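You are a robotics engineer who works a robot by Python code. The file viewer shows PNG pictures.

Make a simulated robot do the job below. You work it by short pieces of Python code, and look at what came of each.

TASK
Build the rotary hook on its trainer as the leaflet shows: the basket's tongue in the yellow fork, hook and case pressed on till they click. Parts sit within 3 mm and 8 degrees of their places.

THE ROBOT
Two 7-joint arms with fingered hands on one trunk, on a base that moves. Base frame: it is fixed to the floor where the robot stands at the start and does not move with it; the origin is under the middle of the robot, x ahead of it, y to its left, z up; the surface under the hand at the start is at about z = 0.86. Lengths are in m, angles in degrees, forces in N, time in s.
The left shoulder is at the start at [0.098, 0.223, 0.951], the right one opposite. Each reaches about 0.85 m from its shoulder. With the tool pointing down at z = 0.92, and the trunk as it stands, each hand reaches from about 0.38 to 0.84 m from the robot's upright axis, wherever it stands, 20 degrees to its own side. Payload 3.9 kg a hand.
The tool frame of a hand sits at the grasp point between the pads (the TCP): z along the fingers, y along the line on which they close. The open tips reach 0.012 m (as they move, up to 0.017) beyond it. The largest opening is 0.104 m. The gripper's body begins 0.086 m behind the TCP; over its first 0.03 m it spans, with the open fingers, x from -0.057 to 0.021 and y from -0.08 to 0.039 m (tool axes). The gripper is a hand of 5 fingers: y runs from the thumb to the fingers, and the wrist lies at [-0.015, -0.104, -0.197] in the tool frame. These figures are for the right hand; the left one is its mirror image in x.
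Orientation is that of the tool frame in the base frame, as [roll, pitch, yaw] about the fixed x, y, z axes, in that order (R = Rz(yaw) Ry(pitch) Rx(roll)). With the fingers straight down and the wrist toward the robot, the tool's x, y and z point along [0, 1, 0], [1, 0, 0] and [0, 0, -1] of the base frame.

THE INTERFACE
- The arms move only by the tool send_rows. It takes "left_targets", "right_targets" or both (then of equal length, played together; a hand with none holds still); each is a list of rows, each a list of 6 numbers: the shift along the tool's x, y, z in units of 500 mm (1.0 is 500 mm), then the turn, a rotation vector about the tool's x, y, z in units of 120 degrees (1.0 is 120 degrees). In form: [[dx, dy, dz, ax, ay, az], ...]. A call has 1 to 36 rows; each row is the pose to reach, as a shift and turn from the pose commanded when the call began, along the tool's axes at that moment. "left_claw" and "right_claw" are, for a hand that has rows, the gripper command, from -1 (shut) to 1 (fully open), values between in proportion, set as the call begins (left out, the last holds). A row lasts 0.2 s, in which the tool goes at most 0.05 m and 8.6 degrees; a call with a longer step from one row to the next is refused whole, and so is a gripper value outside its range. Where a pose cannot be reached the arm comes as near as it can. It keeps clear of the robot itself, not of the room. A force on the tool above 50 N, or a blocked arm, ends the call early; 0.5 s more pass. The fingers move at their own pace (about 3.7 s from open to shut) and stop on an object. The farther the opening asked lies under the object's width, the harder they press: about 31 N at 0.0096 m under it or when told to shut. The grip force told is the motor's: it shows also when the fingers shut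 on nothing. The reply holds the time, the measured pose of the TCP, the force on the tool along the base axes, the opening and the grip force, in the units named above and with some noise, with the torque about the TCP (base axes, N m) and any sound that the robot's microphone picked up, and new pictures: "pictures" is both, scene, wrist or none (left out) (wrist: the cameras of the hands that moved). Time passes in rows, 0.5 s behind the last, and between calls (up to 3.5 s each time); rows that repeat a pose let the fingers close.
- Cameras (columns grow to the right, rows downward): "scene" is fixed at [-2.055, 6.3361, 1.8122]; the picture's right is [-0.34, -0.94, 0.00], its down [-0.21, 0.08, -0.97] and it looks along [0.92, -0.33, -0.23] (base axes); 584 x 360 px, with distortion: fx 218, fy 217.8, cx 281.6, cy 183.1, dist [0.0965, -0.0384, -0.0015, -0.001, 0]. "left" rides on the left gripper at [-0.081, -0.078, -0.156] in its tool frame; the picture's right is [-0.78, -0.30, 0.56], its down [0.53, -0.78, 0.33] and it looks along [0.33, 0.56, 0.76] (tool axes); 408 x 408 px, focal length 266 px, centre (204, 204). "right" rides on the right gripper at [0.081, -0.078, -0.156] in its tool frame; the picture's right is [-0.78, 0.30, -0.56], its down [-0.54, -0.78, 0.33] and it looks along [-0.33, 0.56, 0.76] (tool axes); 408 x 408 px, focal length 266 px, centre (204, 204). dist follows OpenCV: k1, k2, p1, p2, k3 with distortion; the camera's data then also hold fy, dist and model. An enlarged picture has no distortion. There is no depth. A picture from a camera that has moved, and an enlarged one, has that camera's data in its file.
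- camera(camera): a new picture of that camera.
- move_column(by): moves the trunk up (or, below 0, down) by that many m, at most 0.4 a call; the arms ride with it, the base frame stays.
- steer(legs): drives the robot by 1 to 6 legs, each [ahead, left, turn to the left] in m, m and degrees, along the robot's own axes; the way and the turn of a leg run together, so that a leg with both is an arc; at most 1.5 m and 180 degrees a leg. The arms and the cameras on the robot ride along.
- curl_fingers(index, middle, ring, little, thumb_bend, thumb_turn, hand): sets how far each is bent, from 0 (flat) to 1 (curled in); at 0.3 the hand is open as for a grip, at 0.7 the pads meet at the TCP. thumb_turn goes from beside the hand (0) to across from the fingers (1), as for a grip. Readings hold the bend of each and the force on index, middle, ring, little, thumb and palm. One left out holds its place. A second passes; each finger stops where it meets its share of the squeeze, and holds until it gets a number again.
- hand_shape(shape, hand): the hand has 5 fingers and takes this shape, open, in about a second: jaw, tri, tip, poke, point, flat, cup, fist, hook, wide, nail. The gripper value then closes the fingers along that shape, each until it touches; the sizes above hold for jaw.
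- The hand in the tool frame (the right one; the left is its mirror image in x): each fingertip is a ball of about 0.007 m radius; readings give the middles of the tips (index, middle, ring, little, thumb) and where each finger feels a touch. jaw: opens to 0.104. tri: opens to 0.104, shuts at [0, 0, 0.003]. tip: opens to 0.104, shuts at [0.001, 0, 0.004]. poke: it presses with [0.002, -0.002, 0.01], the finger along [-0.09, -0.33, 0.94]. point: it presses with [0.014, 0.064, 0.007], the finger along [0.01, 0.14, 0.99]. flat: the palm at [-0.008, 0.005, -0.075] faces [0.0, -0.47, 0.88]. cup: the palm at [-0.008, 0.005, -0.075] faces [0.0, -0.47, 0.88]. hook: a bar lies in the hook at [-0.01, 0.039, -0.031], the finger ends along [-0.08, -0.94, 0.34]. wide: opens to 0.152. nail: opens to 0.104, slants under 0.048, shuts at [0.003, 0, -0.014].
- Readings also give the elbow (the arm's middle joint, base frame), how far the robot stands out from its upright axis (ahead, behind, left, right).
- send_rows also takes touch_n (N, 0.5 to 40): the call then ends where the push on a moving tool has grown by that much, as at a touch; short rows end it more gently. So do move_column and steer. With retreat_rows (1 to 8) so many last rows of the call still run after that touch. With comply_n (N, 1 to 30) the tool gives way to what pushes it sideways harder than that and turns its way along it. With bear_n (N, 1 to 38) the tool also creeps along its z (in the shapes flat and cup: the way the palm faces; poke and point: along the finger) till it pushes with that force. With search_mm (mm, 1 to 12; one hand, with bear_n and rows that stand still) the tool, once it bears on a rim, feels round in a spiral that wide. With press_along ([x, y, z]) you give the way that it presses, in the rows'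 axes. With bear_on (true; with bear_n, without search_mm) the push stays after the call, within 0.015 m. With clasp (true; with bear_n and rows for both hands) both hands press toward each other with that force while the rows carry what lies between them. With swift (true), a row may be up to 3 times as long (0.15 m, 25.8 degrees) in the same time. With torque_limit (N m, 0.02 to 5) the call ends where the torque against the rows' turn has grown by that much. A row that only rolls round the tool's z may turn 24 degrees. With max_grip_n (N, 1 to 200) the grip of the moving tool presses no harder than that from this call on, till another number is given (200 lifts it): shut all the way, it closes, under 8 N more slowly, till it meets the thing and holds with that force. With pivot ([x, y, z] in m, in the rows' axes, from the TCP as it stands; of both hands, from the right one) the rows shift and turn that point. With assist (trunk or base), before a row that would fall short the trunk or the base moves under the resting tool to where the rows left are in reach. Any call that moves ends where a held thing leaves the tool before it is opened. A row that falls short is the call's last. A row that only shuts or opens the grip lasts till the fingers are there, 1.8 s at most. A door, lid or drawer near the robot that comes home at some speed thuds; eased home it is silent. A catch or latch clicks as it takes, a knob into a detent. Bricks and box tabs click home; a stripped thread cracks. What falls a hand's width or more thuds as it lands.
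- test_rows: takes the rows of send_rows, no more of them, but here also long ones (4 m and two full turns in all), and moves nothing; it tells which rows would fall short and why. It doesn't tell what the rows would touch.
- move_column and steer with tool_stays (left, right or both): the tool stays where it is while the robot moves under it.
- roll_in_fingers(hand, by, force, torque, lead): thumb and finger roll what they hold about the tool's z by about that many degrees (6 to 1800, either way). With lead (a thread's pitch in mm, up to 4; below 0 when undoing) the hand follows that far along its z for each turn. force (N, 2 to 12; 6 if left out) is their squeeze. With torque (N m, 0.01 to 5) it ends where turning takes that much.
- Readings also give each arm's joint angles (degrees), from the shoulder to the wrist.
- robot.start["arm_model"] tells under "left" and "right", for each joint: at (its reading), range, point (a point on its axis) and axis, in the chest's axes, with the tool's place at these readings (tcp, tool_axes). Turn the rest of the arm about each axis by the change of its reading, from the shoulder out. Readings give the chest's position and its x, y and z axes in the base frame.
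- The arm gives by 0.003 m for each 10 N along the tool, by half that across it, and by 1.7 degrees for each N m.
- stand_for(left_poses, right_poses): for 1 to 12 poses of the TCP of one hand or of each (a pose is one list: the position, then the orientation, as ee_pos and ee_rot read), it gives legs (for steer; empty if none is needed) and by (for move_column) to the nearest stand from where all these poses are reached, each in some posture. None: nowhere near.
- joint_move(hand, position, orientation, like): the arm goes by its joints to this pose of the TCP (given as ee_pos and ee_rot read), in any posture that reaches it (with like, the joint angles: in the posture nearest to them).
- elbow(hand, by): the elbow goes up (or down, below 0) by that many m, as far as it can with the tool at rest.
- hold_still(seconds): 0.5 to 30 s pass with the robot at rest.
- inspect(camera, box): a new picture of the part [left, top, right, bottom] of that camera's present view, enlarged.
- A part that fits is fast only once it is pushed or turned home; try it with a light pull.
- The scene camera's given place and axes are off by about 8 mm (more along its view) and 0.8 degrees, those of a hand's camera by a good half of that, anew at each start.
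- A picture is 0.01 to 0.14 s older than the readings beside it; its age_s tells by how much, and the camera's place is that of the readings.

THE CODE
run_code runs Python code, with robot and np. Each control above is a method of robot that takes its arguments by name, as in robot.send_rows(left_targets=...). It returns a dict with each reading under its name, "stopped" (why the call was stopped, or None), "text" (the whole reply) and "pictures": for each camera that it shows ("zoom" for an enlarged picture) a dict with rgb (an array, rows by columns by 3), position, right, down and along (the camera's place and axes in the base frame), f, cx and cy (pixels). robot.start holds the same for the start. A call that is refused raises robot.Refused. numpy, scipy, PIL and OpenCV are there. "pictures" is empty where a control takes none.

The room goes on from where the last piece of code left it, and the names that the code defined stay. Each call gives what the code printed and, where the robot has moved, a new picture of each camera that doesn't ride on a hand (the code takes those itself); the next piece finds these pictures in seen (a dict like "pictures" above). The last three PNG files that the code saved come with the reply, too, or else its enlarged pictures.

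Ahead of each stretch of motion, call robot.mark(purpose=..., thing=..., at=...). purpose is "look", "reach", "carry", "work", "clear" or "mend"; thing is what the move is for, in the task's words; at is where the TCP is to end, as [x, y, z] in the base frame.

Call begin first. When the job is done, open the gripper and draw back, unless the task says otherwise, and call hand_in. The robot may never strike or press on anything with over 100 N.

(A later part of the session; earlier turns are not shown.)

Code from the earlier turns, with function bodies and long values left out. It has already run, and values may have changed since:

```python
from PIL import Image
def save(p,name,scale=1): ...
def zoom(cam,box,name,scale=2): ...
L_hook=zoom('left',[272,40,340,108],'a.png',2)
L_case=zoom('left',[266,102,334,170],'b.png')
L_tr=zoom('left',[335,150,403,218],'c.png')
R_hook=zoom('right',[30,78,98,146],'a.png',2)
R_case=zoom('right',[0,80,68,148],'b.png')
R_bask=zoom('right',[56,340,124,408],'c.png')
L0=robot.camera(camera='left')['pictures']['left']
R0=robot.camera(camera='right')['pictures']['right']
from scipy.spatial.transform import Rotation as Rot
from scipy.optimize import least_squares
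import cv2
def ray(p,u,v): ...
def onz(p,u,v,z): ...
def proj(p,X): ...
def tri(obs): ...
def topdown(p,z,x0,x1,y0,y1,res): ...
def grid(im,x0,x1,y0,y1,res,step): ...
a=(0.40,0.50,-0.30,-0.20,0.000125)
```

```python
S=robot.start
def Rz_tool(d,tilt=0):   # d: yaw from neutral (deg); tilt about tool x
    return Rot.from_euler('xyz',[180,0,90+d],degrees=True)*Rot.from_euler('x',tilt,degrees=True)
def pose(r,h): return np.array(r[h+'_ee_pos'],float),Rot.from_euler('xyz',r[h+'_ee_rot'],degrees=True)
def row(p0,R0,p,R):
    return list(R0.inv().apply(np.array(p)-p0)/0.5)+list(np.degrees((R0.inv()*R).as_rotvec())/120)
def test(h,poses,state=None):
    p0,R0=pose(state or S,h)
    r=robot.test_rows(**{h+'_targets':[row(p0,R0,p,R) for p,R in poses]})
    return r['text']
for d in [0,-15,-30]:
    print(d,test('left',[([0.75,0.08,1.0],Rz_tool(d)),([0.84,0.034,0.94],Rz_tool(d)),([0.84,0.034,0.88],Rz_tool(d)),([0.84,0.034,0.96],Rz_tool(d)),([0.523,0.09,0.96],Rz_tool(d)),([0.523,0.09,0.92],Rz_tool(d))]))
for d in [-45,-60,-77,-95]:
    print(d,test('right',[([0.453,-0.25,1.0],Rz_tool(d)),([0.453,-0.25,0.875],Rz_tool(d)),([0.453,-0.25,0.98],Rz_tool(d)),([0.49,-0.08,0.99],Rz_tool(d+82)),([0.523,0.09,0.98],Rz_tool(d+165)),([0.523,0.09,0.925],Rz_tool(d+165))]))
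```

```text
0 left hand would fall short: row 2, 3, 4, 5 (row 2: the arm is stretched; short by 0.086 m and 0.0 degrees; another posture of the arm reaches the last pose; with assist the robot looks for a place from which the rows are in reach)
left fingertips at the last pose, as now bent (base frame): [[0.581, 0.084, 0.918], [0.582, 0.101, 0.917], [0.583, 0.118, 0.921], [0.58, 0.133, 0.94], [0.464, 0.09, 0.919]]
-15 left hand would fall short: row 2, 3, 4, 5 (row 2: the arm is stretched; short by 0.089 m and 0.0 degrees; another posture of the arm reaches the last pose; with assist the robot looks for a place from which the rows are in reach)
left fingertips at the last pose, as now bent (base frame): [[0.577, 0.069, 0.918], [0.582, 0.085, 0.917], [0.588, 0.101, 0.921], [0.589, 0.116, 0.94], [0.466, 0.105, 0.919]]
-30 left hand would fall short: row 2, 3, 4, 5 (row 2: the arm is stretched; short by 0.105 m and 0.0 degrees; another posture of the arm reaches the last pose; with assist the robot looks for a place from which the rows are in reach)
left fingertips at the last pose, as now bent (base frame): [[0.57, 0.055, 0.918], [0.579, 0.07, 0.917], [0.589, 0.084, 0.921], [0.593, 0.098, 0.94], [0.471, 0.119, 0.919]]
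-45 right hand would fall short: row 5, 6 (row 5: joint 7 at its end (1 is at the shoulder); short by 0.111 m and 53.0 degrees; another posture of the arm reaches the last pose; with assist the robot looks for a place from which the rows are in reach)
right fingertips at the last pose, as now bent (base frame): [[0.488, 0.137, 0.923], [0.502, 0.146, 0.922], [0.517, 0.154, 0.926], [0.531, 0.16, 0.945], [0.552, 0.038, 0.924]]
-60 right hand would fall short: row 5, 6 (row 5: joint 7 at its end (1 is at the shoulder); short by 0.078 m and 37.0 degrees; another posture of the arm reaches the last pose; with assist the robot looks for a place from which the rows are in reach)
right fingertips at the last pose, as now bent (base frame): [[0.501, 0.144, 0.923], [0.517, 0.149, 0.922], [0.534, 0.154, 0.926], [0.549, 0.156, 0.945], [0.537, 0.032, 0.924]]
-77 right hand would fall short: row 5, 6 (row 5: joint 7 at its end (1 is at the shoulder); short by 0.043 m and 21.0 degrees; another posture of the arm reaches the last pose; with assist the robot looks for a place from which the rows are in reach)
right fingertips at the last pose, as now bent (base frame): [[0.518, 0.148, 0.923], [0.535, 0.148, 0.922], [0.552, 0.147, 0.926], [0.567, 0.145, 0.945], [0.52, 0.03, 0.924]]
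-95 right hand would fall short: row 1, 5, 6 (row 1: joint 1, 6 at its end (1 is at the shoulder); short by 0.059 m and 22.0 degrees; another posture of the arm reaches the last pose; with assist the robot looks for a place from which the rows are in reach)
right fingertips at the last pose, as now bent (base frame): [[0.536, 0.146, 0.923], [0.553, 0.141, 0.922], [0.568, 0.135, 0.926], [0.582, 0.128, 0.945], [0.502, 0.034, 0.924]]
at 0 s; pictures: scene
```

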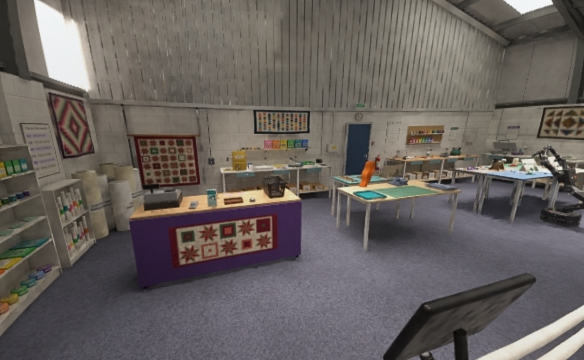

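```python
AM=robot.start['arm_model']
def chest(st): return np.array(st['chest position']),np.array(st['chest axes']).T
def rodr(a,t):
    K=np.array([[0,-a[2],a[1]],[a[2],0,-a[0]],[-a[1],a[0],0]]);return np.eye(3)+np.sin(t)*K+(1-np.cos(t))*K@K
def fk(h,q,ch,pts=False):
    m=AM[h];R=np.eye(3);t=np.zeros(3);P=[]
    for i in range(7):
        a=np.array(m['axis'][i]);a/=np.linalg.norm(a);p=np.array(m['point'][i])
        P.append(R@p+t)
        Ri=rodr(a,np.radians(q[i]-m['at'][i]))
        t=t+R@(p-Ri@p);R=R@Ri
    pos=R@np.array(m['tcp'])+t;Rt=R@np.array(m['tool_axes']).T
    cp,cR=ch
    if pts: return cp+cR@pos,cR@Rt,np.array([cp+cR@x for x in P])
    return cp+cR@pos,cR@Rt
def ik(h,p,R,q0,ch,w=1e-4,margin=1):
    rg=np.array(AM[h]['range']);Rm=R.as_matrix();q0=np.clip(q0,rg[:,0]+margin+.01,rg[:,1]-margin-.01)
    def f(q):
        a,b=fk(h,q,ch)
        return np.r_[a-p,0.2*Rot.from_matrix(b@Rm.T).as_rotvec(),w*np.radians(q-q0)*10]
    s=least_squares(f,q0,bounds=(rg[:,0]+margin,rg[:,1]-margin),max_nfev=80)
    return s.x,np.linalg.norm(s.fun[:6])
ch=chest(S)
for h in ['left','right']:
    print(fk(h,S[h+'_joint angles'],ch,True))
def P6(p,d): return list(p)+[180,0,90+d]
print(robot.stand_for(left_poses=[P6([0.84,0.034,0.88],0),P6([0.84,0.034,0.95],0),P6([0.523,0.09,0.92],0),P6([0.523,0.09,0.98],0)])['text'])
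print(robot.stand_for(left_poses=[P6([0.84,0.034,0.88],0),P6([0.84,0.034,0.95],0),P6([0.523,0.09,0.92],0),P6([0.523,0.09,0.98],0)],right_poses=[P6([0.453,-0.25,0.875],-77),P6([0.523,0.09,0.925],88)])['text'])
print(robot.stand_for(right_poses=[P6([0.453,-0.25,0.875],-77),P6([0.523,0.09,0.925],88)])['text'])
z2=zoom('scene',[500,160,584,230],'b.png')
```

```text
(array([0.4284, 0.2472, 1.205 ]), array([[ 0.0023,  1.    , -0.0002],
       [ 1.    , -0.0024,  0.0011],
       [ 0.0011, -0.0002, -1.    ]]), array([[0.0981, 0.1536, 0.9505],
       [0.0982, 0.2231, 0.9505],
       [0.1372, 0.2895, 1.0115],
       [0.2328, 0.4298, 1.1669],
       [0.2668, 0.3869, 1.2491],
       [0.324 , 0.2622, 1.4023],
       [0.3571, 0.2622, 1.3584]]))
(array([ 0.5744, -0.1796,  1.2165]), array([[ 0.0014,  1.    ,  0.0007],
       [ 1.    , -0.0015,  0.0005],
       [ 0.0004,  0.0007, -1.    ]]), array([[ 0.0981, -0.1535,  0.9505],
       [ 0.0981, -0.223 ,  0.9505],
       [ 0.165 , -0.2541,  1.0156],
       [ 0.3205, -0.309 ,  1.1761],
       [ 0.3751, -0.2839,  1.2545],
       [ 0.4698, -0.1945,  1.4136],
       [ 0.5029, -0.1945,  1.3698]]))
legs: [[0.15, -0.15, 0.0]]
by: 0.0
legs: [[0.15, -0.15, 0.0]]
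by: 0.0
legs: []
by: 0.0
at 0 s; pictures: scene, b.png
```

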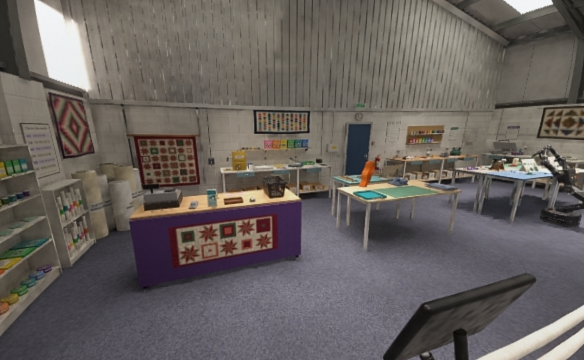

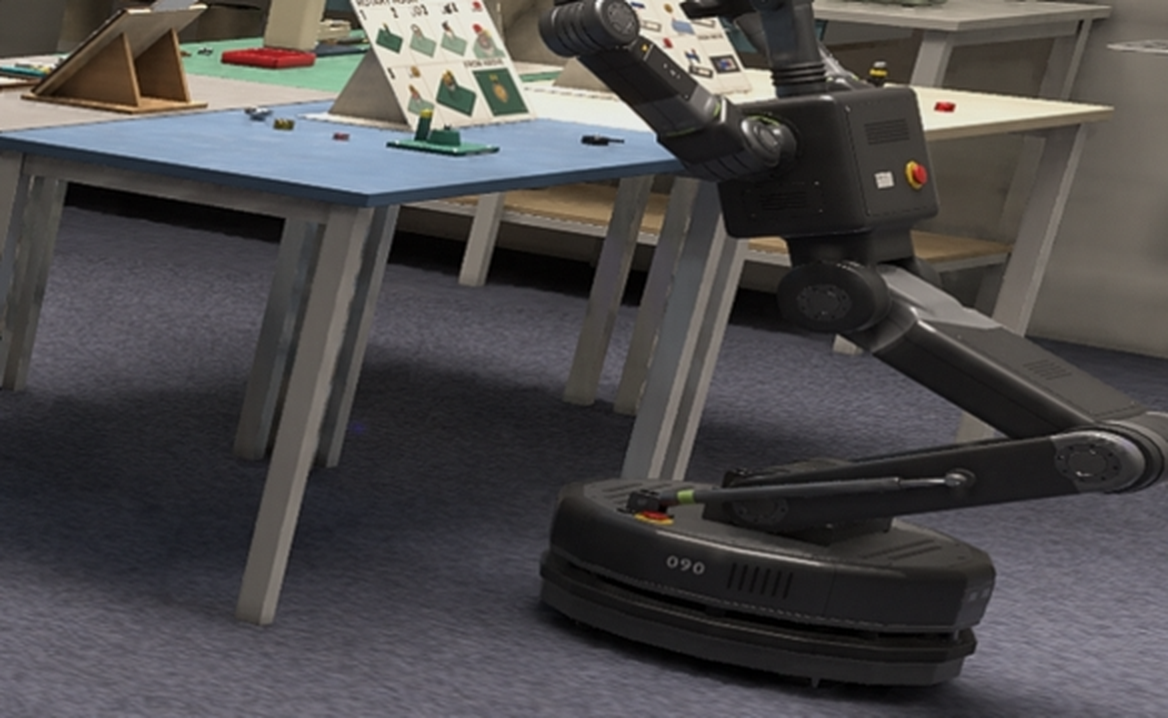

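```python
def short(t): return t.split('\n')[0][:260]
for dx,dy in [(0.11,-0.05),(0.11,-0.12),(0.10,-0.18)]:
    o=np.array([dx,dy,0])
    def W(p,d): return (np.array(p)-o,Rz_tool(d))
    print(dx,dy)
    for d1,d2 in [(0,60),(30,75),(0,-70)]:
        seq=[W([0.75,0.08,1.0],d1),W([0.84,0.034,0.94],d1),W([0.84,0.034,0.88],d1),W([0.84,0.034,0.94],d1),W([0.68,0.06,0.98],(d1+d2)/2),W([0.523,0.09,0.98],d2),W([0.523,0.09,0.92],d2)]
        print('  hook',d1,d2,short(test('left',seq)))
    for d1 in [-105,-90]:
        seq=[W([0.523,0.09,1.0],0),W([0.453,-0.25,0.98],d1),W([0.453,-0.25,0.875],d1),W([0.453,-0.25,0.96],d1),W([0.49,-0.08,0.98],d1+82),W([0.523,0.09,0.98],d1+165),W([0.523,0.09,0.925],d1+165)]
        print('  basket',d1,short(test('left',seq)))
# chest front from the scene picture (plane y=0.13)
for u,v in [(722,185),(728,235),(765,100),(370,193)]:
    o,d=ray(z2,u/2,v/2);print(o+d*(0.13-o[1])/d[1], onz(z2,u/2,v/2,0.86))
print(proj(z2,[0.098,0.223,0.951])*2)
```

```text
0.11 -0.05
  hook 0 60 every row is in reach
  hook 30 75 every row is in reach
  hook 0 -70 every row is in reach
  basket -105 left hand would fall short: row 5, 6, 7 (row 5: the arm would meet the robot's body; short by 0.041 m and 19.0 degrees; another posture of the arm reaches the last pose; with assist the robot looks for a place from which the rows are in reach)
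  basket -90 left hand would fall short: row 5, 6, 7 (row 5: the arm would meet the robot's body; short by 0.072 m and 34.0 degrees; another posture of the arm reaches the last pose; with assist the robot looks for a place from which the rows are in reach)
0.11 -0.12
  hook 0 60 every row is in reach
  hook 30 75 every row is in reach
  hook 0 -70 every row is in reach
  basket -105 left hand would fall short: row 5 (row 5: the arm would meet the robot's body; short by 0.029 m and 13.0 degrees; another posture of the arm reaches the last pose; with assist the robot looks for a place from which the rows are in reach)
  basket -90 left hand would fall short: row 5, 6, 7 (row 5: the arm would meet the robot's body; short by 0.096 m and 45.0 degrees; another posture of the arm reaches the last pose; with assist the robot looks for a place from which the rows are in reach)
0.1 -0.18
  hook 0 60 every row is in reach
  hook 30 75 every row is in reach
  hook 0 -70 every row is in reach
  basket -105 every row is in reach
  basket -90 every row is in reach
[0.1156 0.13   0.9264] [ 0.2784 -0.3353  0.86  ]
[0.0913 0.13   0.8384] [0.0436 0.2679 0.86  ]
[0.0925 0.13   1.087 ] [ 0.7646 -1.8122  0.86  ]
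[0.5876 0.13   0.8154] [0.4693 0.4078 0.86  ]
[[711.8795 177.1492]]
at 0 s; pictures: scene
```

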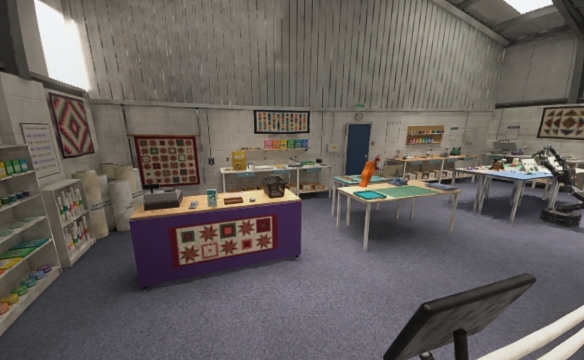

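```python
off=proj(z2,[0.523,0.09,0.908])[0]*2-np.array([452,126]);print(off, proj(z2,[0.453,-0.25,0.866])[0]*2-np.array([594,140]))
def sc(u,v,z=None,y=None):
    o,d=ray(z2,(u+off[0])/2,(v+off[1])/2)
    return o+d*((z-o[2])/d[2] if z is not None else (y-o[1])/d[1])
print('chest',sc(720,185,y=0.13),sc(720,185,y=-0.13),sc(728,235,y=0.13),sc(728,235,y=-0.13),sc(862,230,y=0.13))
print('base',sc(541,575,y=0),sc(995,580,y=0))
print('legs',sc(257,625,z=0),sc(370,193,z=0.86),sc(622,478,y=-0.5),sc(662,478,y=-0.5),sc(686,478,y=-0.58))
def stand_test(dx,dy,th,seq):
    Rb=Rot.from_euler('z',th,degrees=True)
    return short(test('left',[(Rb.inv().apply(np.array(p)-[dx,dy,0]),Rz_tool(d-th)) for p,d in seq]))
for st in [(0.10,-0.15,0),(0.08,-0.17,0),(0.07,-0.14,-10),(0.05,-0.15,-15)]:
    print(st)
    hk=[([0.75,0.08,1.0],0),([0.84,0.034,0.94],0),([0.84,0.034,0.88],0),([0.84,0.034,0.94],0),([0.68,0.06,0.98],30),([0.523,0.09,0.96],60),([0.523,0.09,0.92],60),([0.523,0.09,0.97],60)]
    print('  hook',stand_test(*st,hk))
    for d1 in [-110,-100,-90]:
        seq=[([0.523,0.09,0.97],60),([0.453,-0.25,0.96],d1),([0.453,-0.25,0.875],d1),([0.453,-0.25,0.94],d1),([0.52,-0.03,0.98],d1+82),([0.523,0.09,0.97],d1+165),([0.523,0.09,0.925],d1+165)]
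        print('  basket',d1,stand_test(*st,seq))
```

```text
[-16.5218  26.3702] [-18.9717  28.0119]
chest [0.1293 0.13   0.8744] [ 0.2208 -0.13    0.8351] [0.1024 0.13   0.7864] [ 0.1928 -0.13    0.7434] [-0.0536  0.13    0.8318]
base [0.269  0.     0.0418] [-0.2775  0.      0.2418]
legs [0.3666 0.7076 0.    ] [0.3447 0.7325 0.86  ] [ 0.3741 -0.5     0.1479] [ 0.3184 -0.5     0.1667] [ 0.313  -0.58    0.1587]
(0.1, -0.15, 0)
  hook every row is in reach
  basket -110 every row is in reach
  basket -100 every row is in reach
  basket -90 every row is in reach
(0.08, -0.17, 0)
  hook every row is in reach
  basket -110 every row is in reach
  basket -100 every row is in reach
  basket -90 every row is in reach
(0.07, -0.14, -10)
  hook left hand would fall short: row 6, 8 (row 6: joint 1, 6 at its end (1 is at the shoulder); short by 0.008 m and 1.0 degrees; another posture of the arm reaches the last pose; with assist the robot looks for a place from which the rows are in reach)
  basket -110 left hand would fall short: row 1, 6 (row 1: joint 1, 6 at its end (1 is at the shoulder); short by 0.142 m and 41.0 degrees; another posture of the arm reaches the last pose; with assist the robot looks for a place from which the rows are in reach)
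  basket -100 left hand would fall short: row 1, 6 (row 1: joint 1, 6 at its end (1 is at the shoulder); short by 0.142 m and 41.0 degrees; another posture of the arm reaches the last pose; with assist the robot looks for a place from which the rows are in reach)
  basket -90 left hand would fall short: row 1, 6 (row 1: joint 1, 6 at its end (1 is at the shoulder); short by 0.142 m and 41.0 degrees; another posture of the arm reaches the last pose; with assist the robot looks for a place from which the rows are in reach)
(0.05, -0.15, -15)
  hook left hand would fall short: row 6, 7, 8 (row 6: joint 1, 6 at its end (1 is at the shoulder); short by 0.043 m and 9.0 degrees; another posture of the arm reaches the last pose; with assist the robot looks for a place from which the rows are in reach)
  basket -110 left hand would fall short: row 1, 2, 6, 7 (row 1: joint 1, 6 at its end (1 is at the shoulder); short by 0.182 m and 53.0 degrees; another posture of the arm reaches the last pose; with assist the robot looks for a place from which the rows are in reach)
  basket -100 left hand would fall short: row 1, 2, 6, 7 (row 1: joint 1, 6 at its end (1 is at the shoulder); short by 0.182 m and 53.0 degrees; another posture of the arm reaches the last pose; with assist the robot looks for a place from which the rows are in reach)
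  basket -90 left hand would fall short: row 1, 2, 6, 7 (row 1: joint 1, 6 at its end (1 is at the shoulder); short by 0.182 m and 53.0 degrees; another posture of the arm reaches the last pose; with assist the robot looks for a place from which the rows are in reach)
at 0 s; pictures: scene
```

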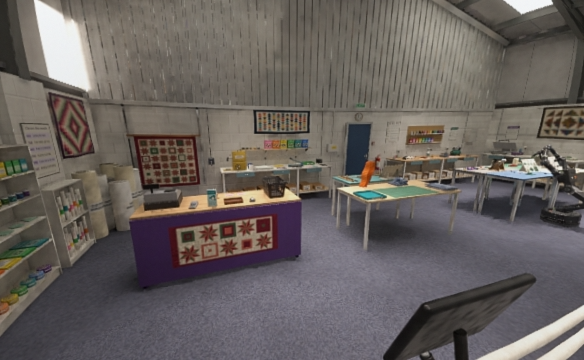

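```python
import time,pickle
VIEWS=[]
def hires(cam,n=4):
    s=408//n;img=np.zeros((408*n,408*n,3),np.uint8);ps=[]
    for i in range(n):
        for j in range(n):
            r=robot.inspect(camera=cam,box=[j*s,i*s,(j+1)*s,(i+1)*s]);p=r['pictures']['zoom']
            img[i*408:(i+1)*408,j*408:(j+1)*408]=p['rgb'];ps.append(p)
    out={k:np.mean([p[k] for p in ps],0) for k in ['position','right','down','along']}
    out.update(rgb=img,f=ps[0]['f'],cx=ps[0]['cx'],cy=ps[0]['cy'],cam=cam,sd=np.std([p['position'] for p in ps],0))
    return out
t=time.time()
HL0=hires('left');HR0=hires('right')
print(time.time()-t,HL0['f'],HL0['cx'],HL0['sd'])
r=robot.camera(camera='left');print(r.keys(),r['text'])
save(HL0,'a.png',0.7)
```

```text
13.387901544570923 1062.4 816.0 [0. 0. 0.]
dict_keys(['stopped', 'text', 'taken', 'pictures']) taken
at 0 s; pictures: a.png
```

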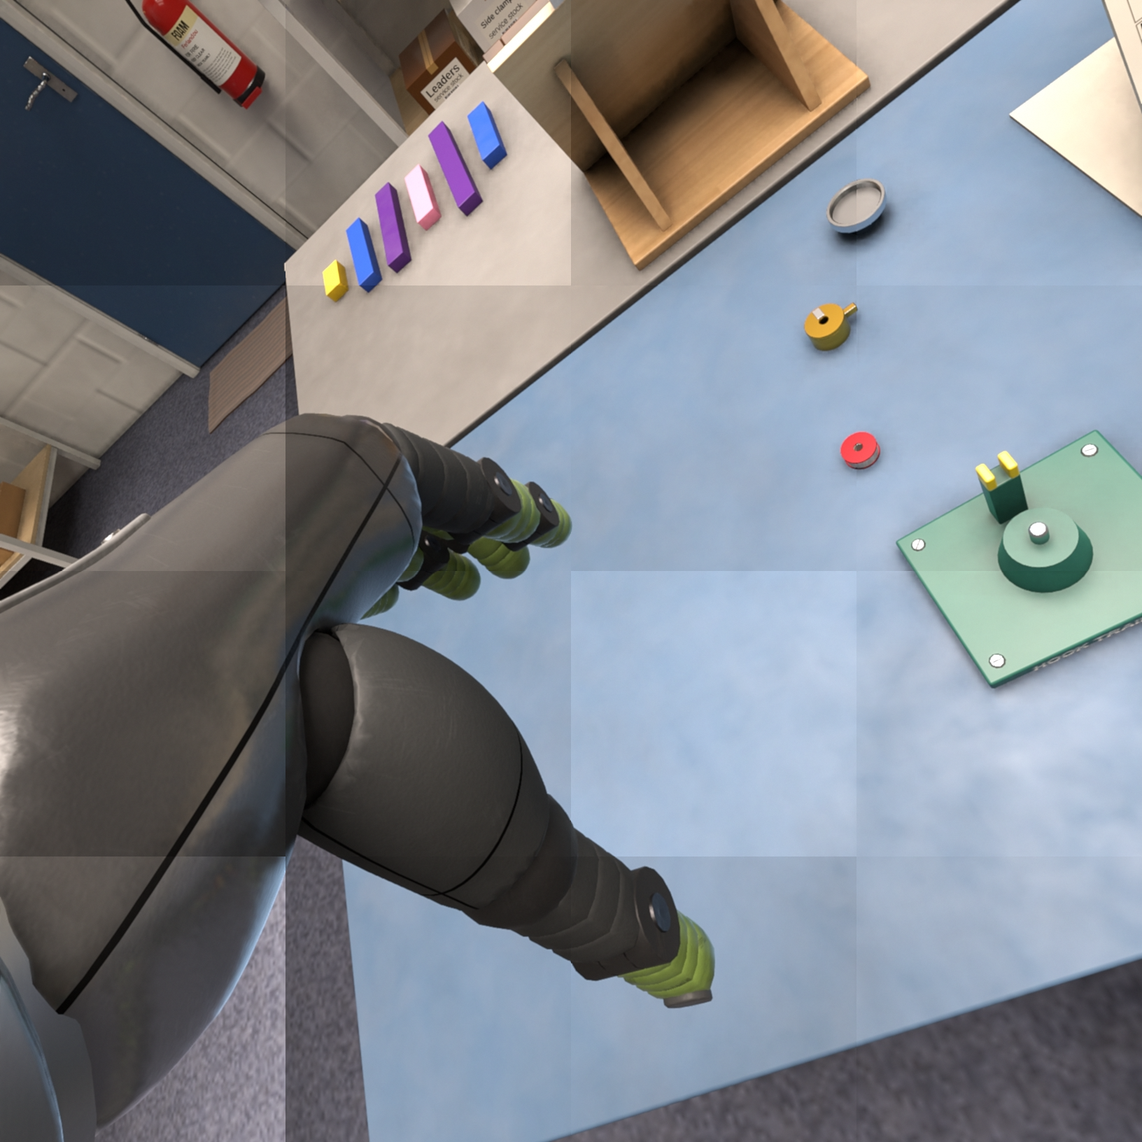

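```python
robot.mark(purpose='reach',thing='hook',at=[0.531,0.088,1.204])
HL0['state']=S;HR0['state']=S
S=robot.steer(legs=[[0.10,-0.16,0]])
print(S['text'])
HL1=hires('left');HR1=hires('right');HL1['state']=S;HR1['state']=S
save(HL1,'a.png',0.7);save(HR1,'b.png',0.7)
```

```text
clock: 2.0
left_ee_pos: [0.5319, 0.0847, 1.2033]
left_ee_rot: [-179.8, 0.0, 89.8]
left_force: [-0.2, -0.1, -0.1]
left_torque: [-0.02, 0.0, 0.01]
left_opening: 0.1038
left_grip_force: 0.1
left_shape: jaw
left_bend: [0.3, 0.3, 0.3, 0.3, 0.3, 0.97]
left_finger forces: [0.0, 0.1, 0.1, 0.0, 0.0, 0.0]
left_fingertips: [[-0.0052, 0.0582, 0.0024], [0.0112, 0.059, 0.0039], [0.0281, 0.0605, -0.0009], [0.0427, 0.0578, -0.0197], [-0.0001, -0.0592, 0.0027]]
left_joint angles: [165.4, 42.5, -80.2, 80.5, 102.1, -115.3, 42.0]
left_elbow: [0.333, 0.2697, 1.166]
right_ee_pos: [0.6779, -0.3428, 1.2149]
right_ee_rot: [-179.8, -0.1, 89.8]
right_force: [0.9, -0.1, 0.0]
right_torque: [0.02, 0.03, 0.01]
right_opening: 0.1039
right_grip_force: 0.0
right_shape: jaw
right_bend: [0.3, 0.3, 0.3, 0.3, 0.3, 0.97]
right_finger forces: [0.0, 0.1, 0.1, 0.0, 0.0, 0.0]
right_fingertips: [[0.0059, 0.0583, 0.0034], [-0.0106, 0.0584, 0.0039], [-0.0276, 0.0589, 0.0003], [-0.0429, 0.0572, -0.0188], [-0.0003, -0.0593, 0.0019]]
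right_joint angles: [152.4, 18.4, -71.3, 46.4, -99.7, 109.9, -152.5]
right_elbow: [0.4174, -0.4704, 1.1767]
trunk travel left (down, up): [-0.092, 0.3]
robot x, y, heading: [0.098, -0.1565, -0.1]
stands out: [0.655, 0.448, 0.501, 0.383]
chest position: [0.1607, -0.1622, 0.9639]
chest axes: [[0.9492, -0.002, -0.3148], [0.0021, 1.0, 0.0002], [0.3148, -0.0008, 0.9492]]
at 2 s; pictures: scene, a.png, b.png
```

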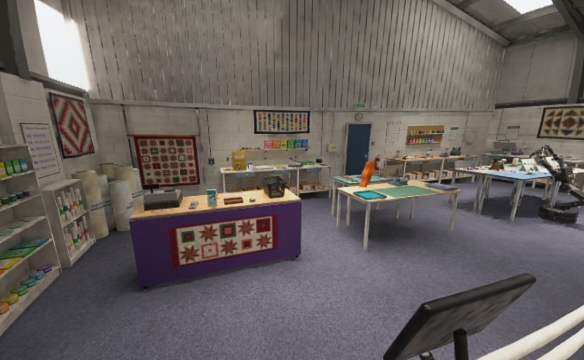

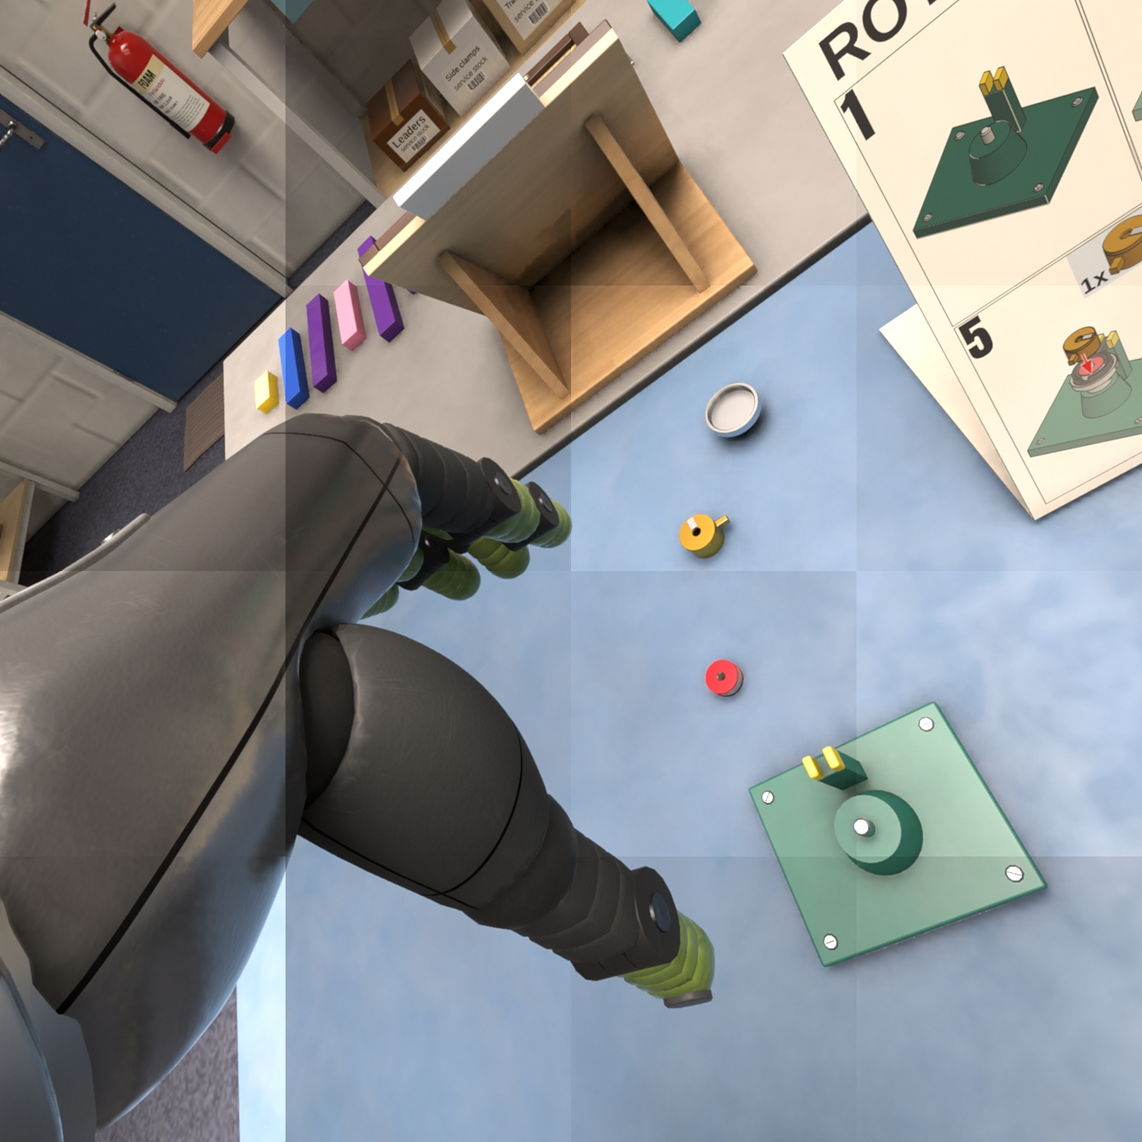

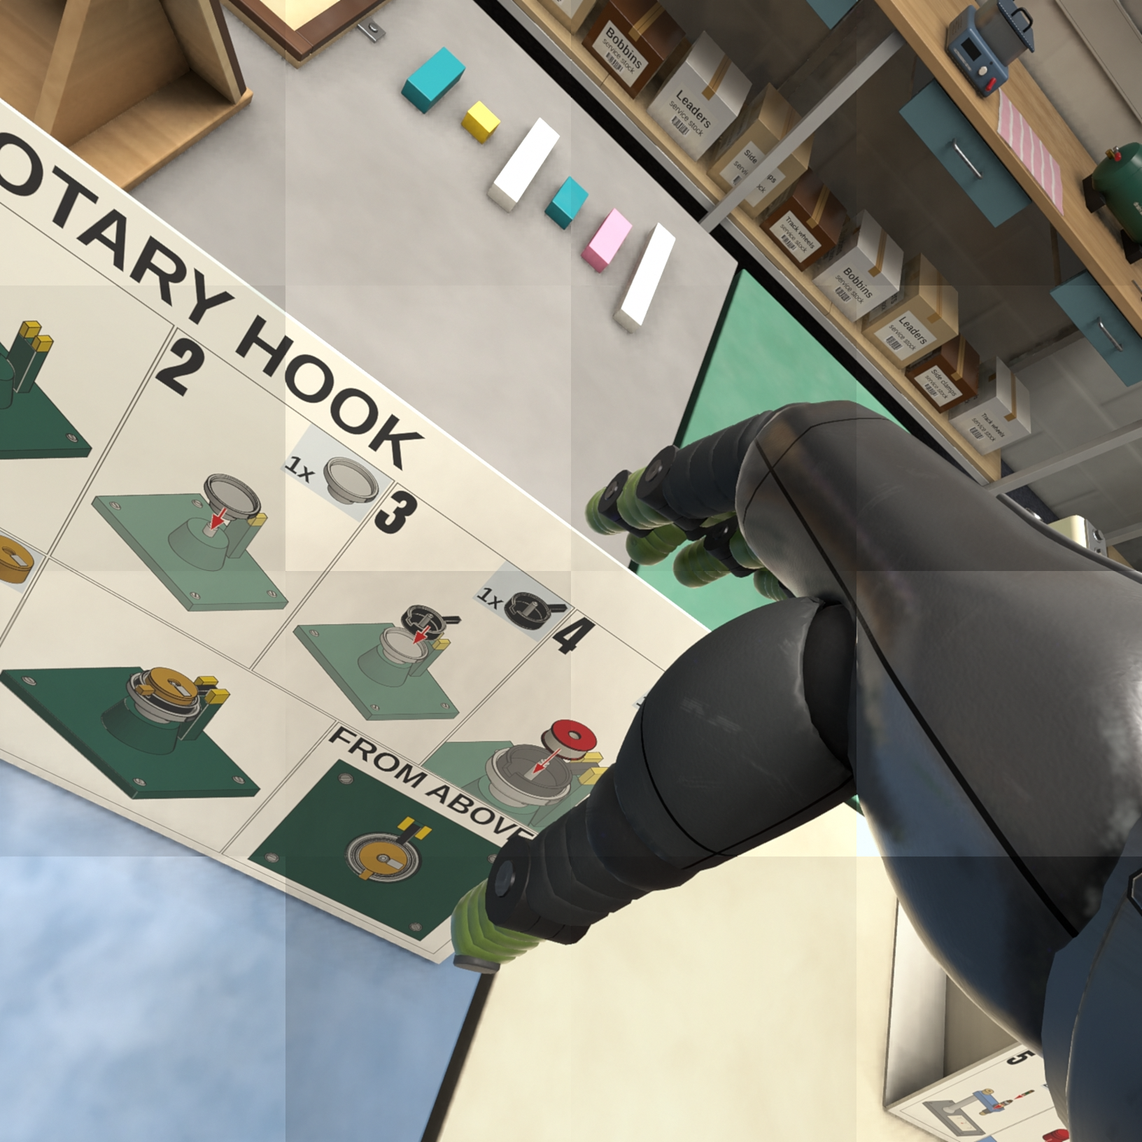

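```python
za=zoom('right',[112,282,162,332],'a.png',2.5)
zb=zoom('right',[135,190,205,260],'b.png',2.5)
zc=zoom('right',[165,248,225,308],'c.png',2.5)
```

```text
at 2 s; pictures: a.png, b.png, c.png
```

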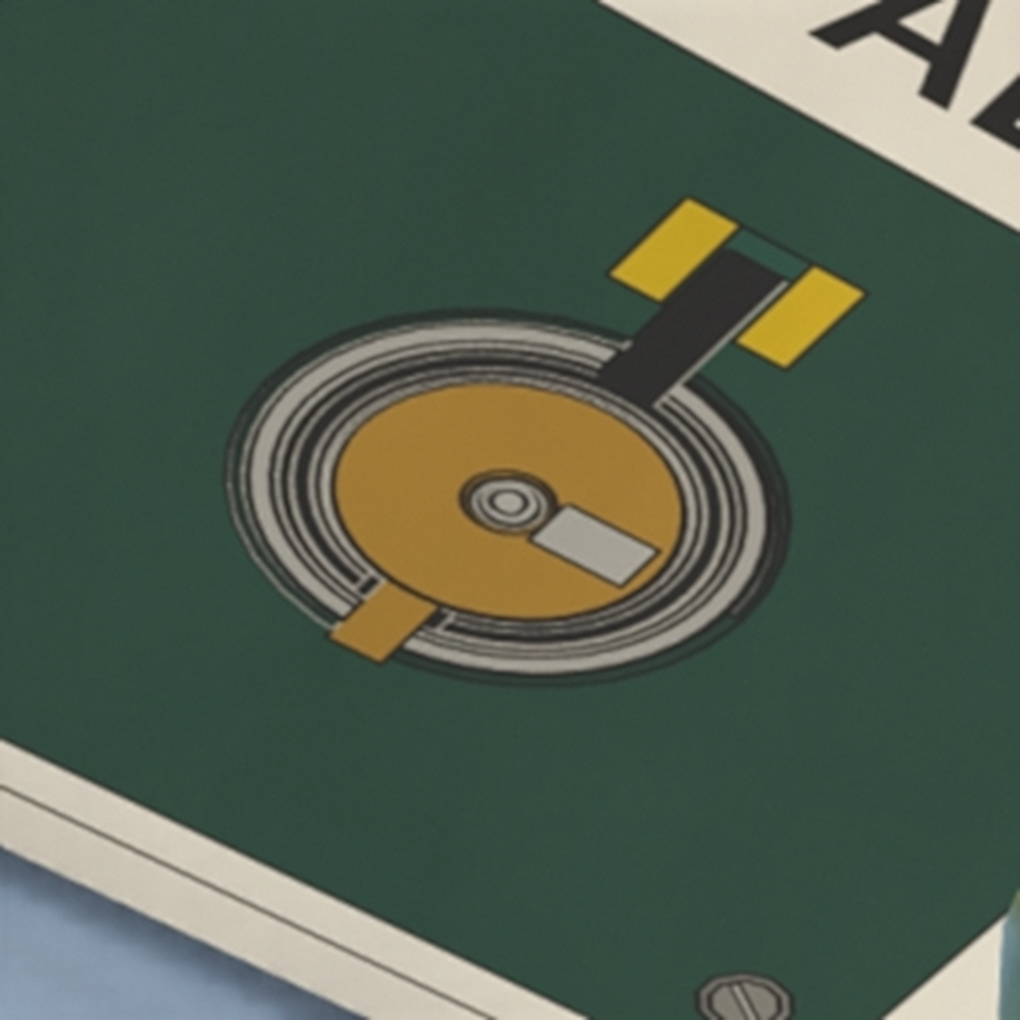

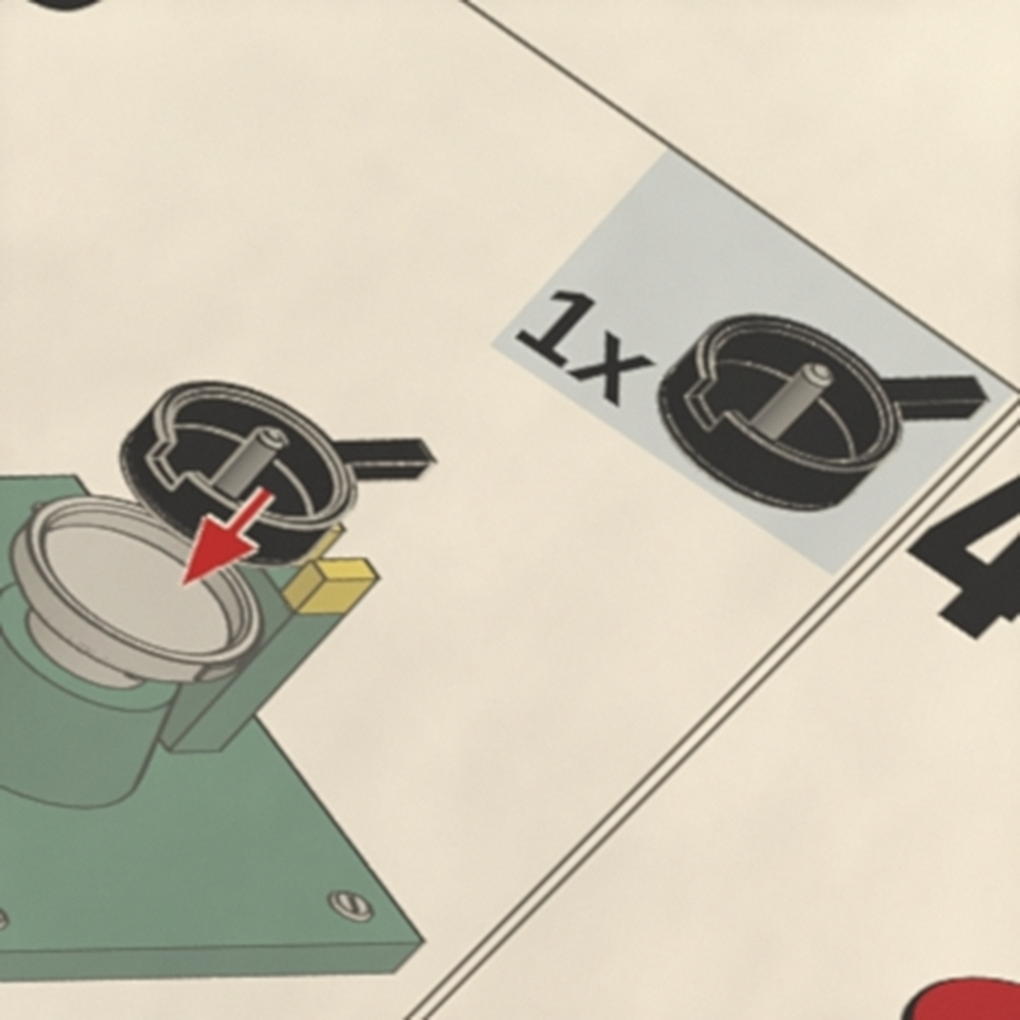

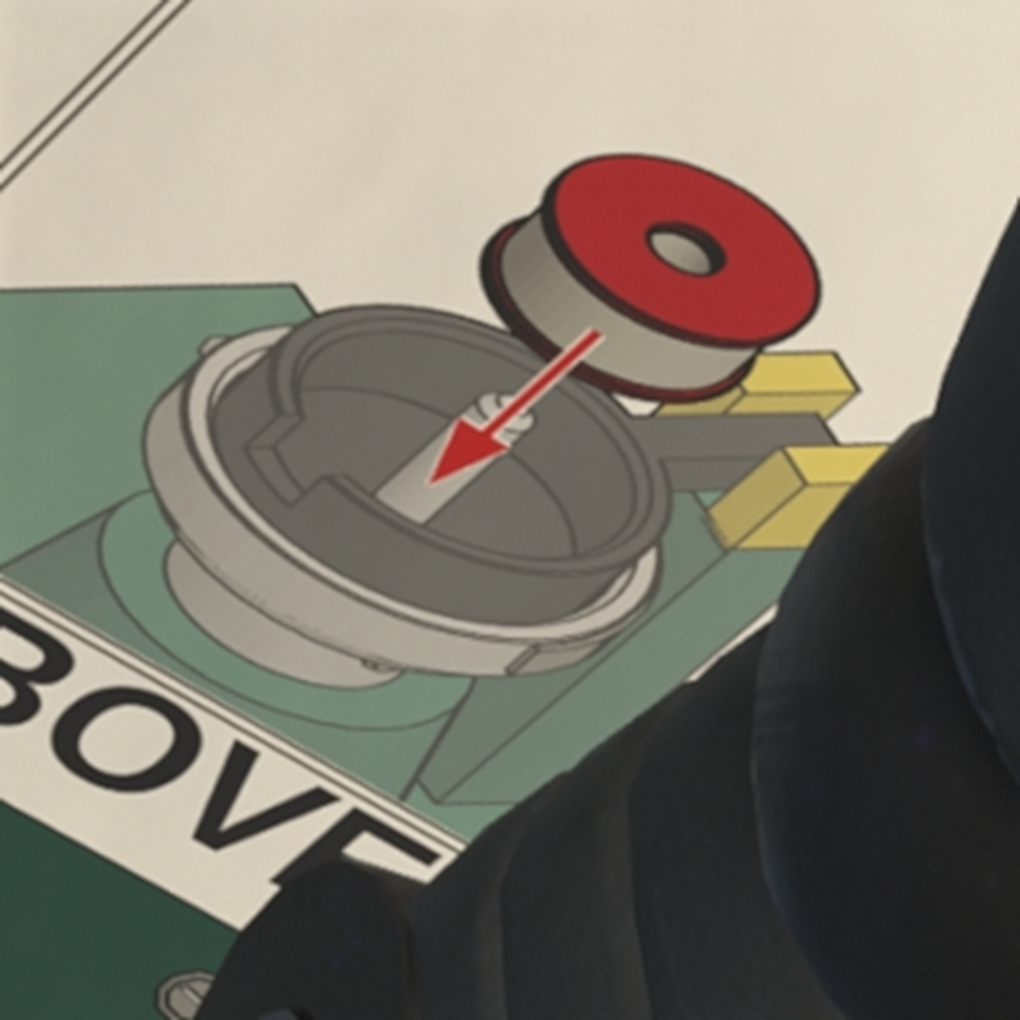

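```python
L1_hook=zoom('left',[228,112,296,180],'a.png')
L1_case=zoom('left',[221,182,289,250],'b.png')
L1_tr=zoom('left',[274,255,342,323],'c.png')
```

```text
at 2 s; pictures: a.png, b.png, c.png
```

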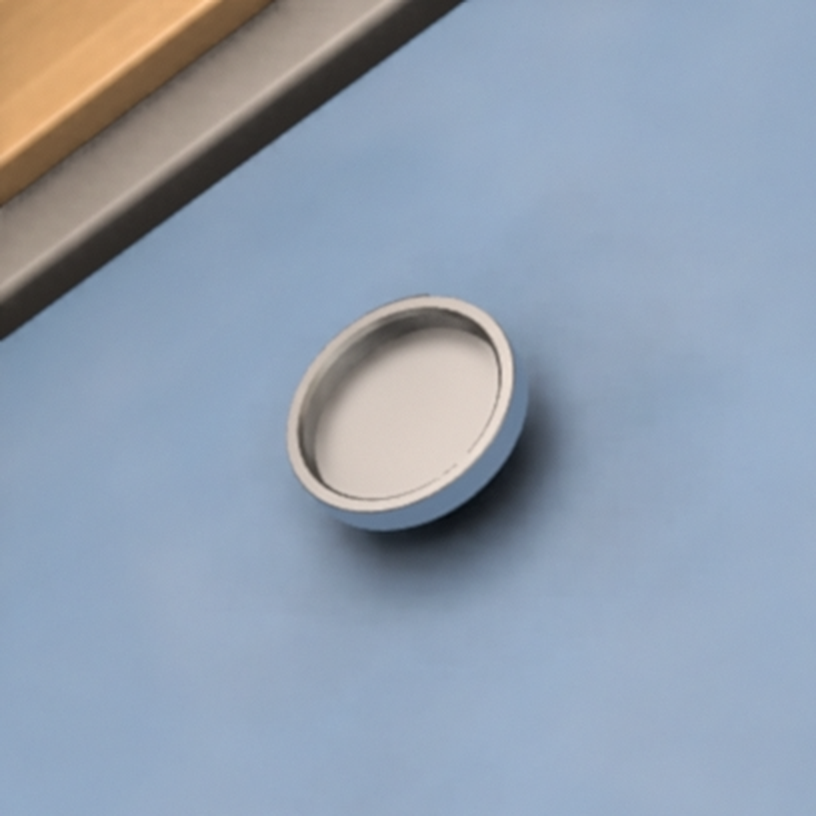

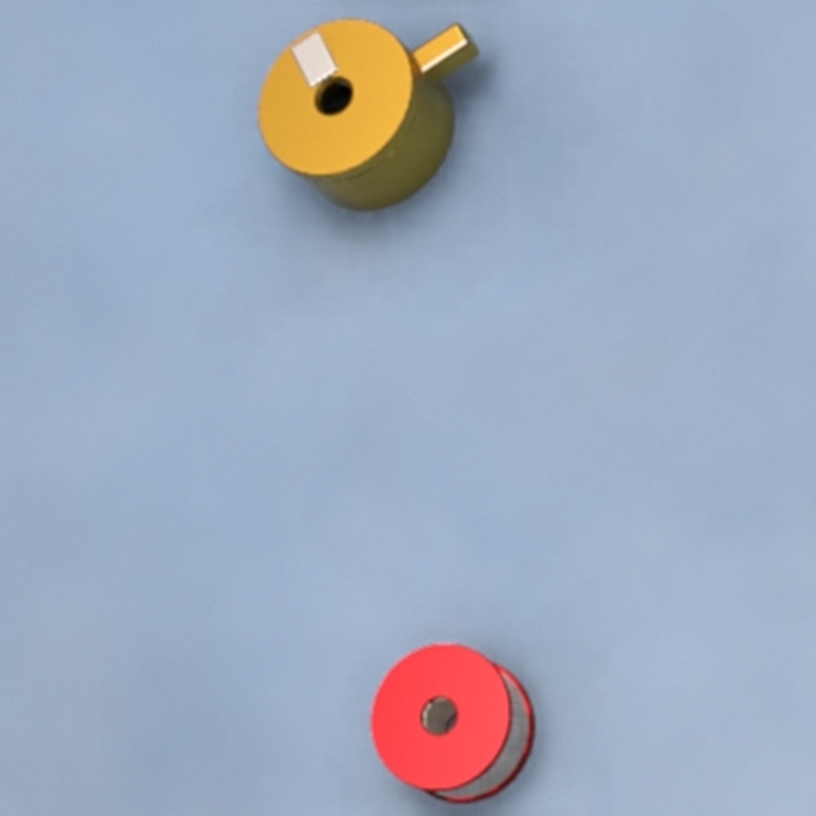

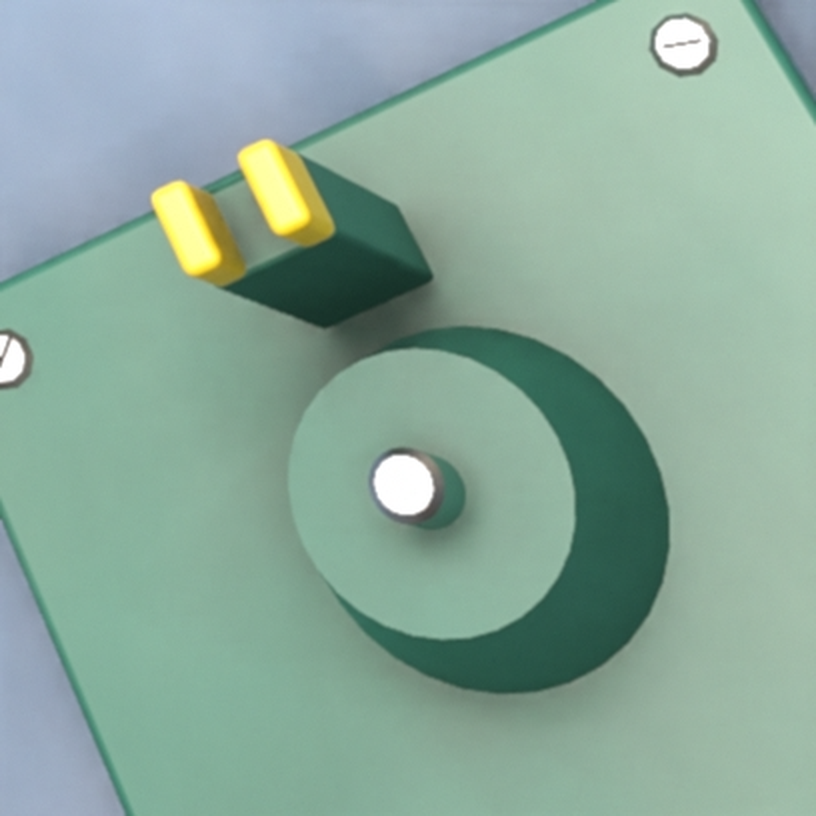

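```python
for V in [HL0,HL1]:
    p,R=pose(V['state'],'left');print(R.inv().apply(V['position']-p),R.inv().apply([V['right'],V['down'],V['along']]))
print('hook',tri([(L_hook,405/2,389/2),(L1_hook,401/2,404/2)]))
print('case',tri([(L_case,340/2,149/2),(L1_case,334/2,96/2)]))
print('bob',tri([(L_case,487/2,692/2),(L1_case,439/2,716/2)]))
print('shaft',tri([(L_tr,431/2,467/2),(L1_tr,404/2,485/2)]))
print('cone',tri([(L_tr,442/2,503/2),(L1_tr,432/2,493/2)]))
print('screw',tri([(L_tr,651/2,128/2),(L1_tr,683/2,43/2)]))
print('fork',tri([(L_tr,203/2,228/2),(L1_tr,185/2,229/2)]),tri([(L_tr,300/2,173/2),(L1_tr,274/2,188/2)]))
robot.mark(purpose='reach',thing='hook',at=[0.84,0.03,0.88])
S=robot.hand_shape(shape='tri',hand='left')
def show(S,keys=('ee_pos','ee_rot','force','torque','opening','grip_force','bend','finger forces','fingertips','joint angles','elbow')):
    print('t',S['clock'],'stopped:',S['stopped'])
    for l in S['text'].split('\n'):
        if not l.startswith(('right_','clock','trunk travel','robot x','stands out','chest')): print('  ',l)
show(S)
save(robot.camera(camera='left')['pictures']['left'],'a.png',2)
```

```text
[-0.0814 -0.0769 -0.1555] [[-0.7758 -0.2971  0.5567]
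 [ 0.5355 -0.7765  0.3321]
 [ 0.3338  0.5557  0.7614]]
[-0.0821 -0.0777 -0.1565] [[-0.7756 -0.2976  0.5567]
 [ 0.5355 -0.7771  0.3306]
 [ 0.3343  0.5545  0.7621]]
hook (array([0.8435, 0.0303, 0.8792]), [np.float64(0.0006775175625639518), np.float64(0.0006775175625639842)])
case (array([0.7661, 0.1022, 0.8767]), [np.float64(0.0006064497097886491), np.float64(0.0006064497097886624)])
bob (array([0.6569, 0.1367, 0.8701]), [np.float64(0.0004714851255091807), np.float64(0.00047148512550928537)])
shaft (array([0.5229, 0.0909, 0.9122]), [np.float64(0.0003935561795287187), np.float64(0.00039355617952867885)])
cone (array([0.5225, 0.0906, 0.8998]), [np.float64(0.00036035668417957805), np.float64(0.00036035668417933357)])
screw (array([0.5649, 0.0351, 0.8721]), [np.float64(0.0003962287213270091), np.float64(0.0003962287213270715)])
fork (array([0.5583, 0.0962, 0.9329]), [np.float64(0.00044488720026764506), np.float64(0.0004448872002676181)]) (array([0.5578, 0.0834, 0.933 ]), [np.float64(0.00042188498617093086), np.float64(0.0004218849861709055)])
t 2.9 stopped: None
   left_ee_pos: [0.5297, 0.0849, 1.2051]
   left_ee_rot: [-179.9, 0.0, 89.8]
   left_force: [-0.3, 0.6, -0.4]
   left_torque: [-0.01, 0.0, 0.01]
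   left_opening: 0.102
   left_grip_force: 0.0
   left_shape: tri
   left_bend: [0.31, 0.3, 0.92, 0.92, 0.3, 0.97]
   left_finger forces: [0.1, 0.1, 0.1, 0.0, 0.0, 0.0]
   left_fingertips: [[-0.0079, 0.0583, 0.0027], [0.0093, 0.0586, 0.0031], [0.0252, -0.0087, -0.0498], [0.0358, -0.0092, -0.0555], [-0.0001, -0.0592, 0.0027]]
   left_joint angles: [165.5, 42.5, -80.2, 80.6, 102.1, -115.3, 42.1]
   left_elbow: [0.332, 0.2698, 1.1696]
at 3 s; pictures: scene, a.png
```

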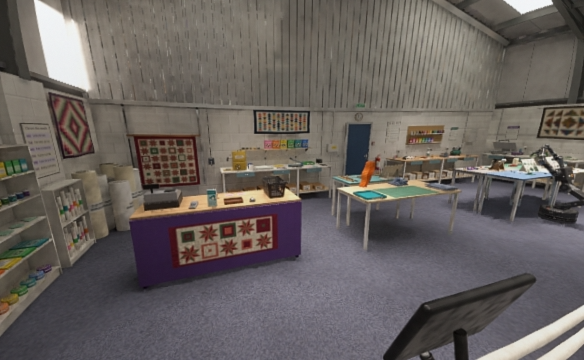

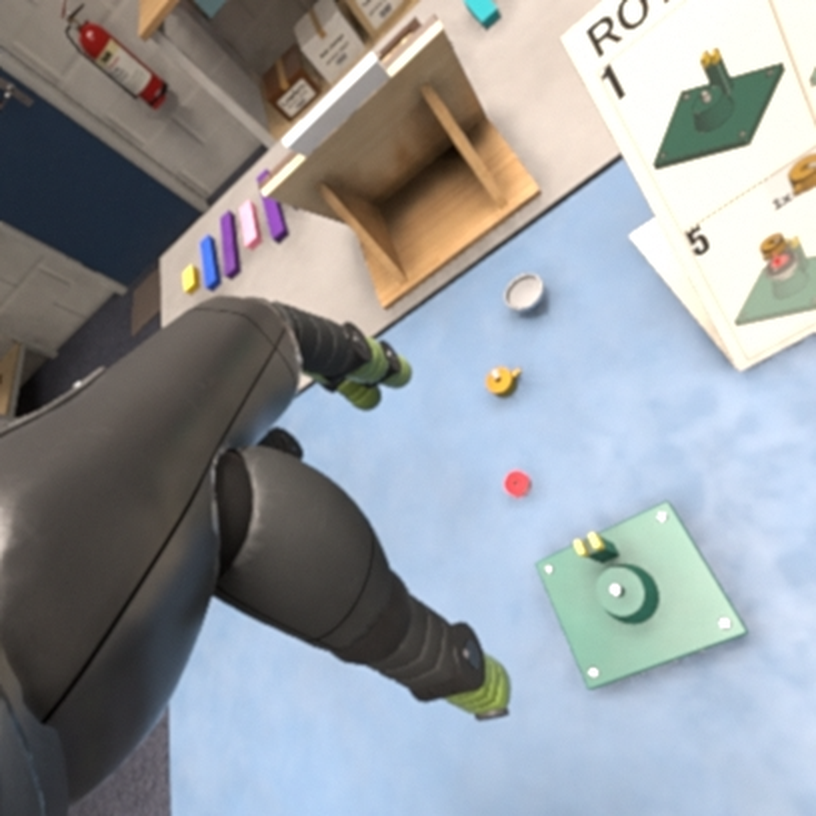

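```python
p=robot.camera(camera='left')['pictures']['left']
for V in [HL1,p]: print(V['position'],V['right'],V['down'],V['along'])
Lb=zoom('left',[274,255,342,323],'c.png',1)
g=lambda p:cv2.cvtColor(p['rgb'],cv2.COLOR_RGB2GRAY).astype(np.float32)
print(cv2.phaseCorrelate(g(Lb),g(L1_tr)))
print('leaflet top-left',tri([(HL1,782/.7,52/.7),(HR0,318*2,158*2)]))
print('leaflet bottom-left',onz(HL1,1037/.7,519/.7,0.862))
seq=[([0.80,0.04,1.0],-18),([0.843,0.03,0.935],-20),([0.843,0.03,0.875],-20),([0.843,0.03,0.93],-20),([0.68,0.06,0.98],-55),([0.523,0.09,0.96],-85),([0.523,0.09,0.915],-85)]
print(test('left',[(p,Rz_tool(d)) for p,d in seq]))
```

```text
[0.4545 0.0029 1.3601] [-0.3022 -0.7745 -0.5557] [-0.7764  0.5382 -0.3279] [ 0.553   0.3324 -0.764 ]
[0.4528 0.0033 1.3589] [-0.2992 -0.7753 -0.5563] [-0.7757  0.5371 -0.3314] [ 0.5557  0.3323 -0.7621]
((-0.43118321628890044, 2.0259989354631784), 1.0819189785602816)
leaflet top-left (array([ 0.7864, -0.0823,  1.1356]), [np.float64(0.002793219603065876), np.float64(0.0027932196030655584)])
leaflet bottom-left [ 0.6458 -0.0842  0.862 ]
every row is in reach
left fingertips at the last pose, as now bent (base frame): [[0.519, 0.031, 0.912], [0.536, 0.032, 0.911], [0.547, 0.1, 0.965], [0.558, 0.102, 0.97], [0.517, 0.148, 0.913]]
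at 3 s; pictures: scene, c.png
```

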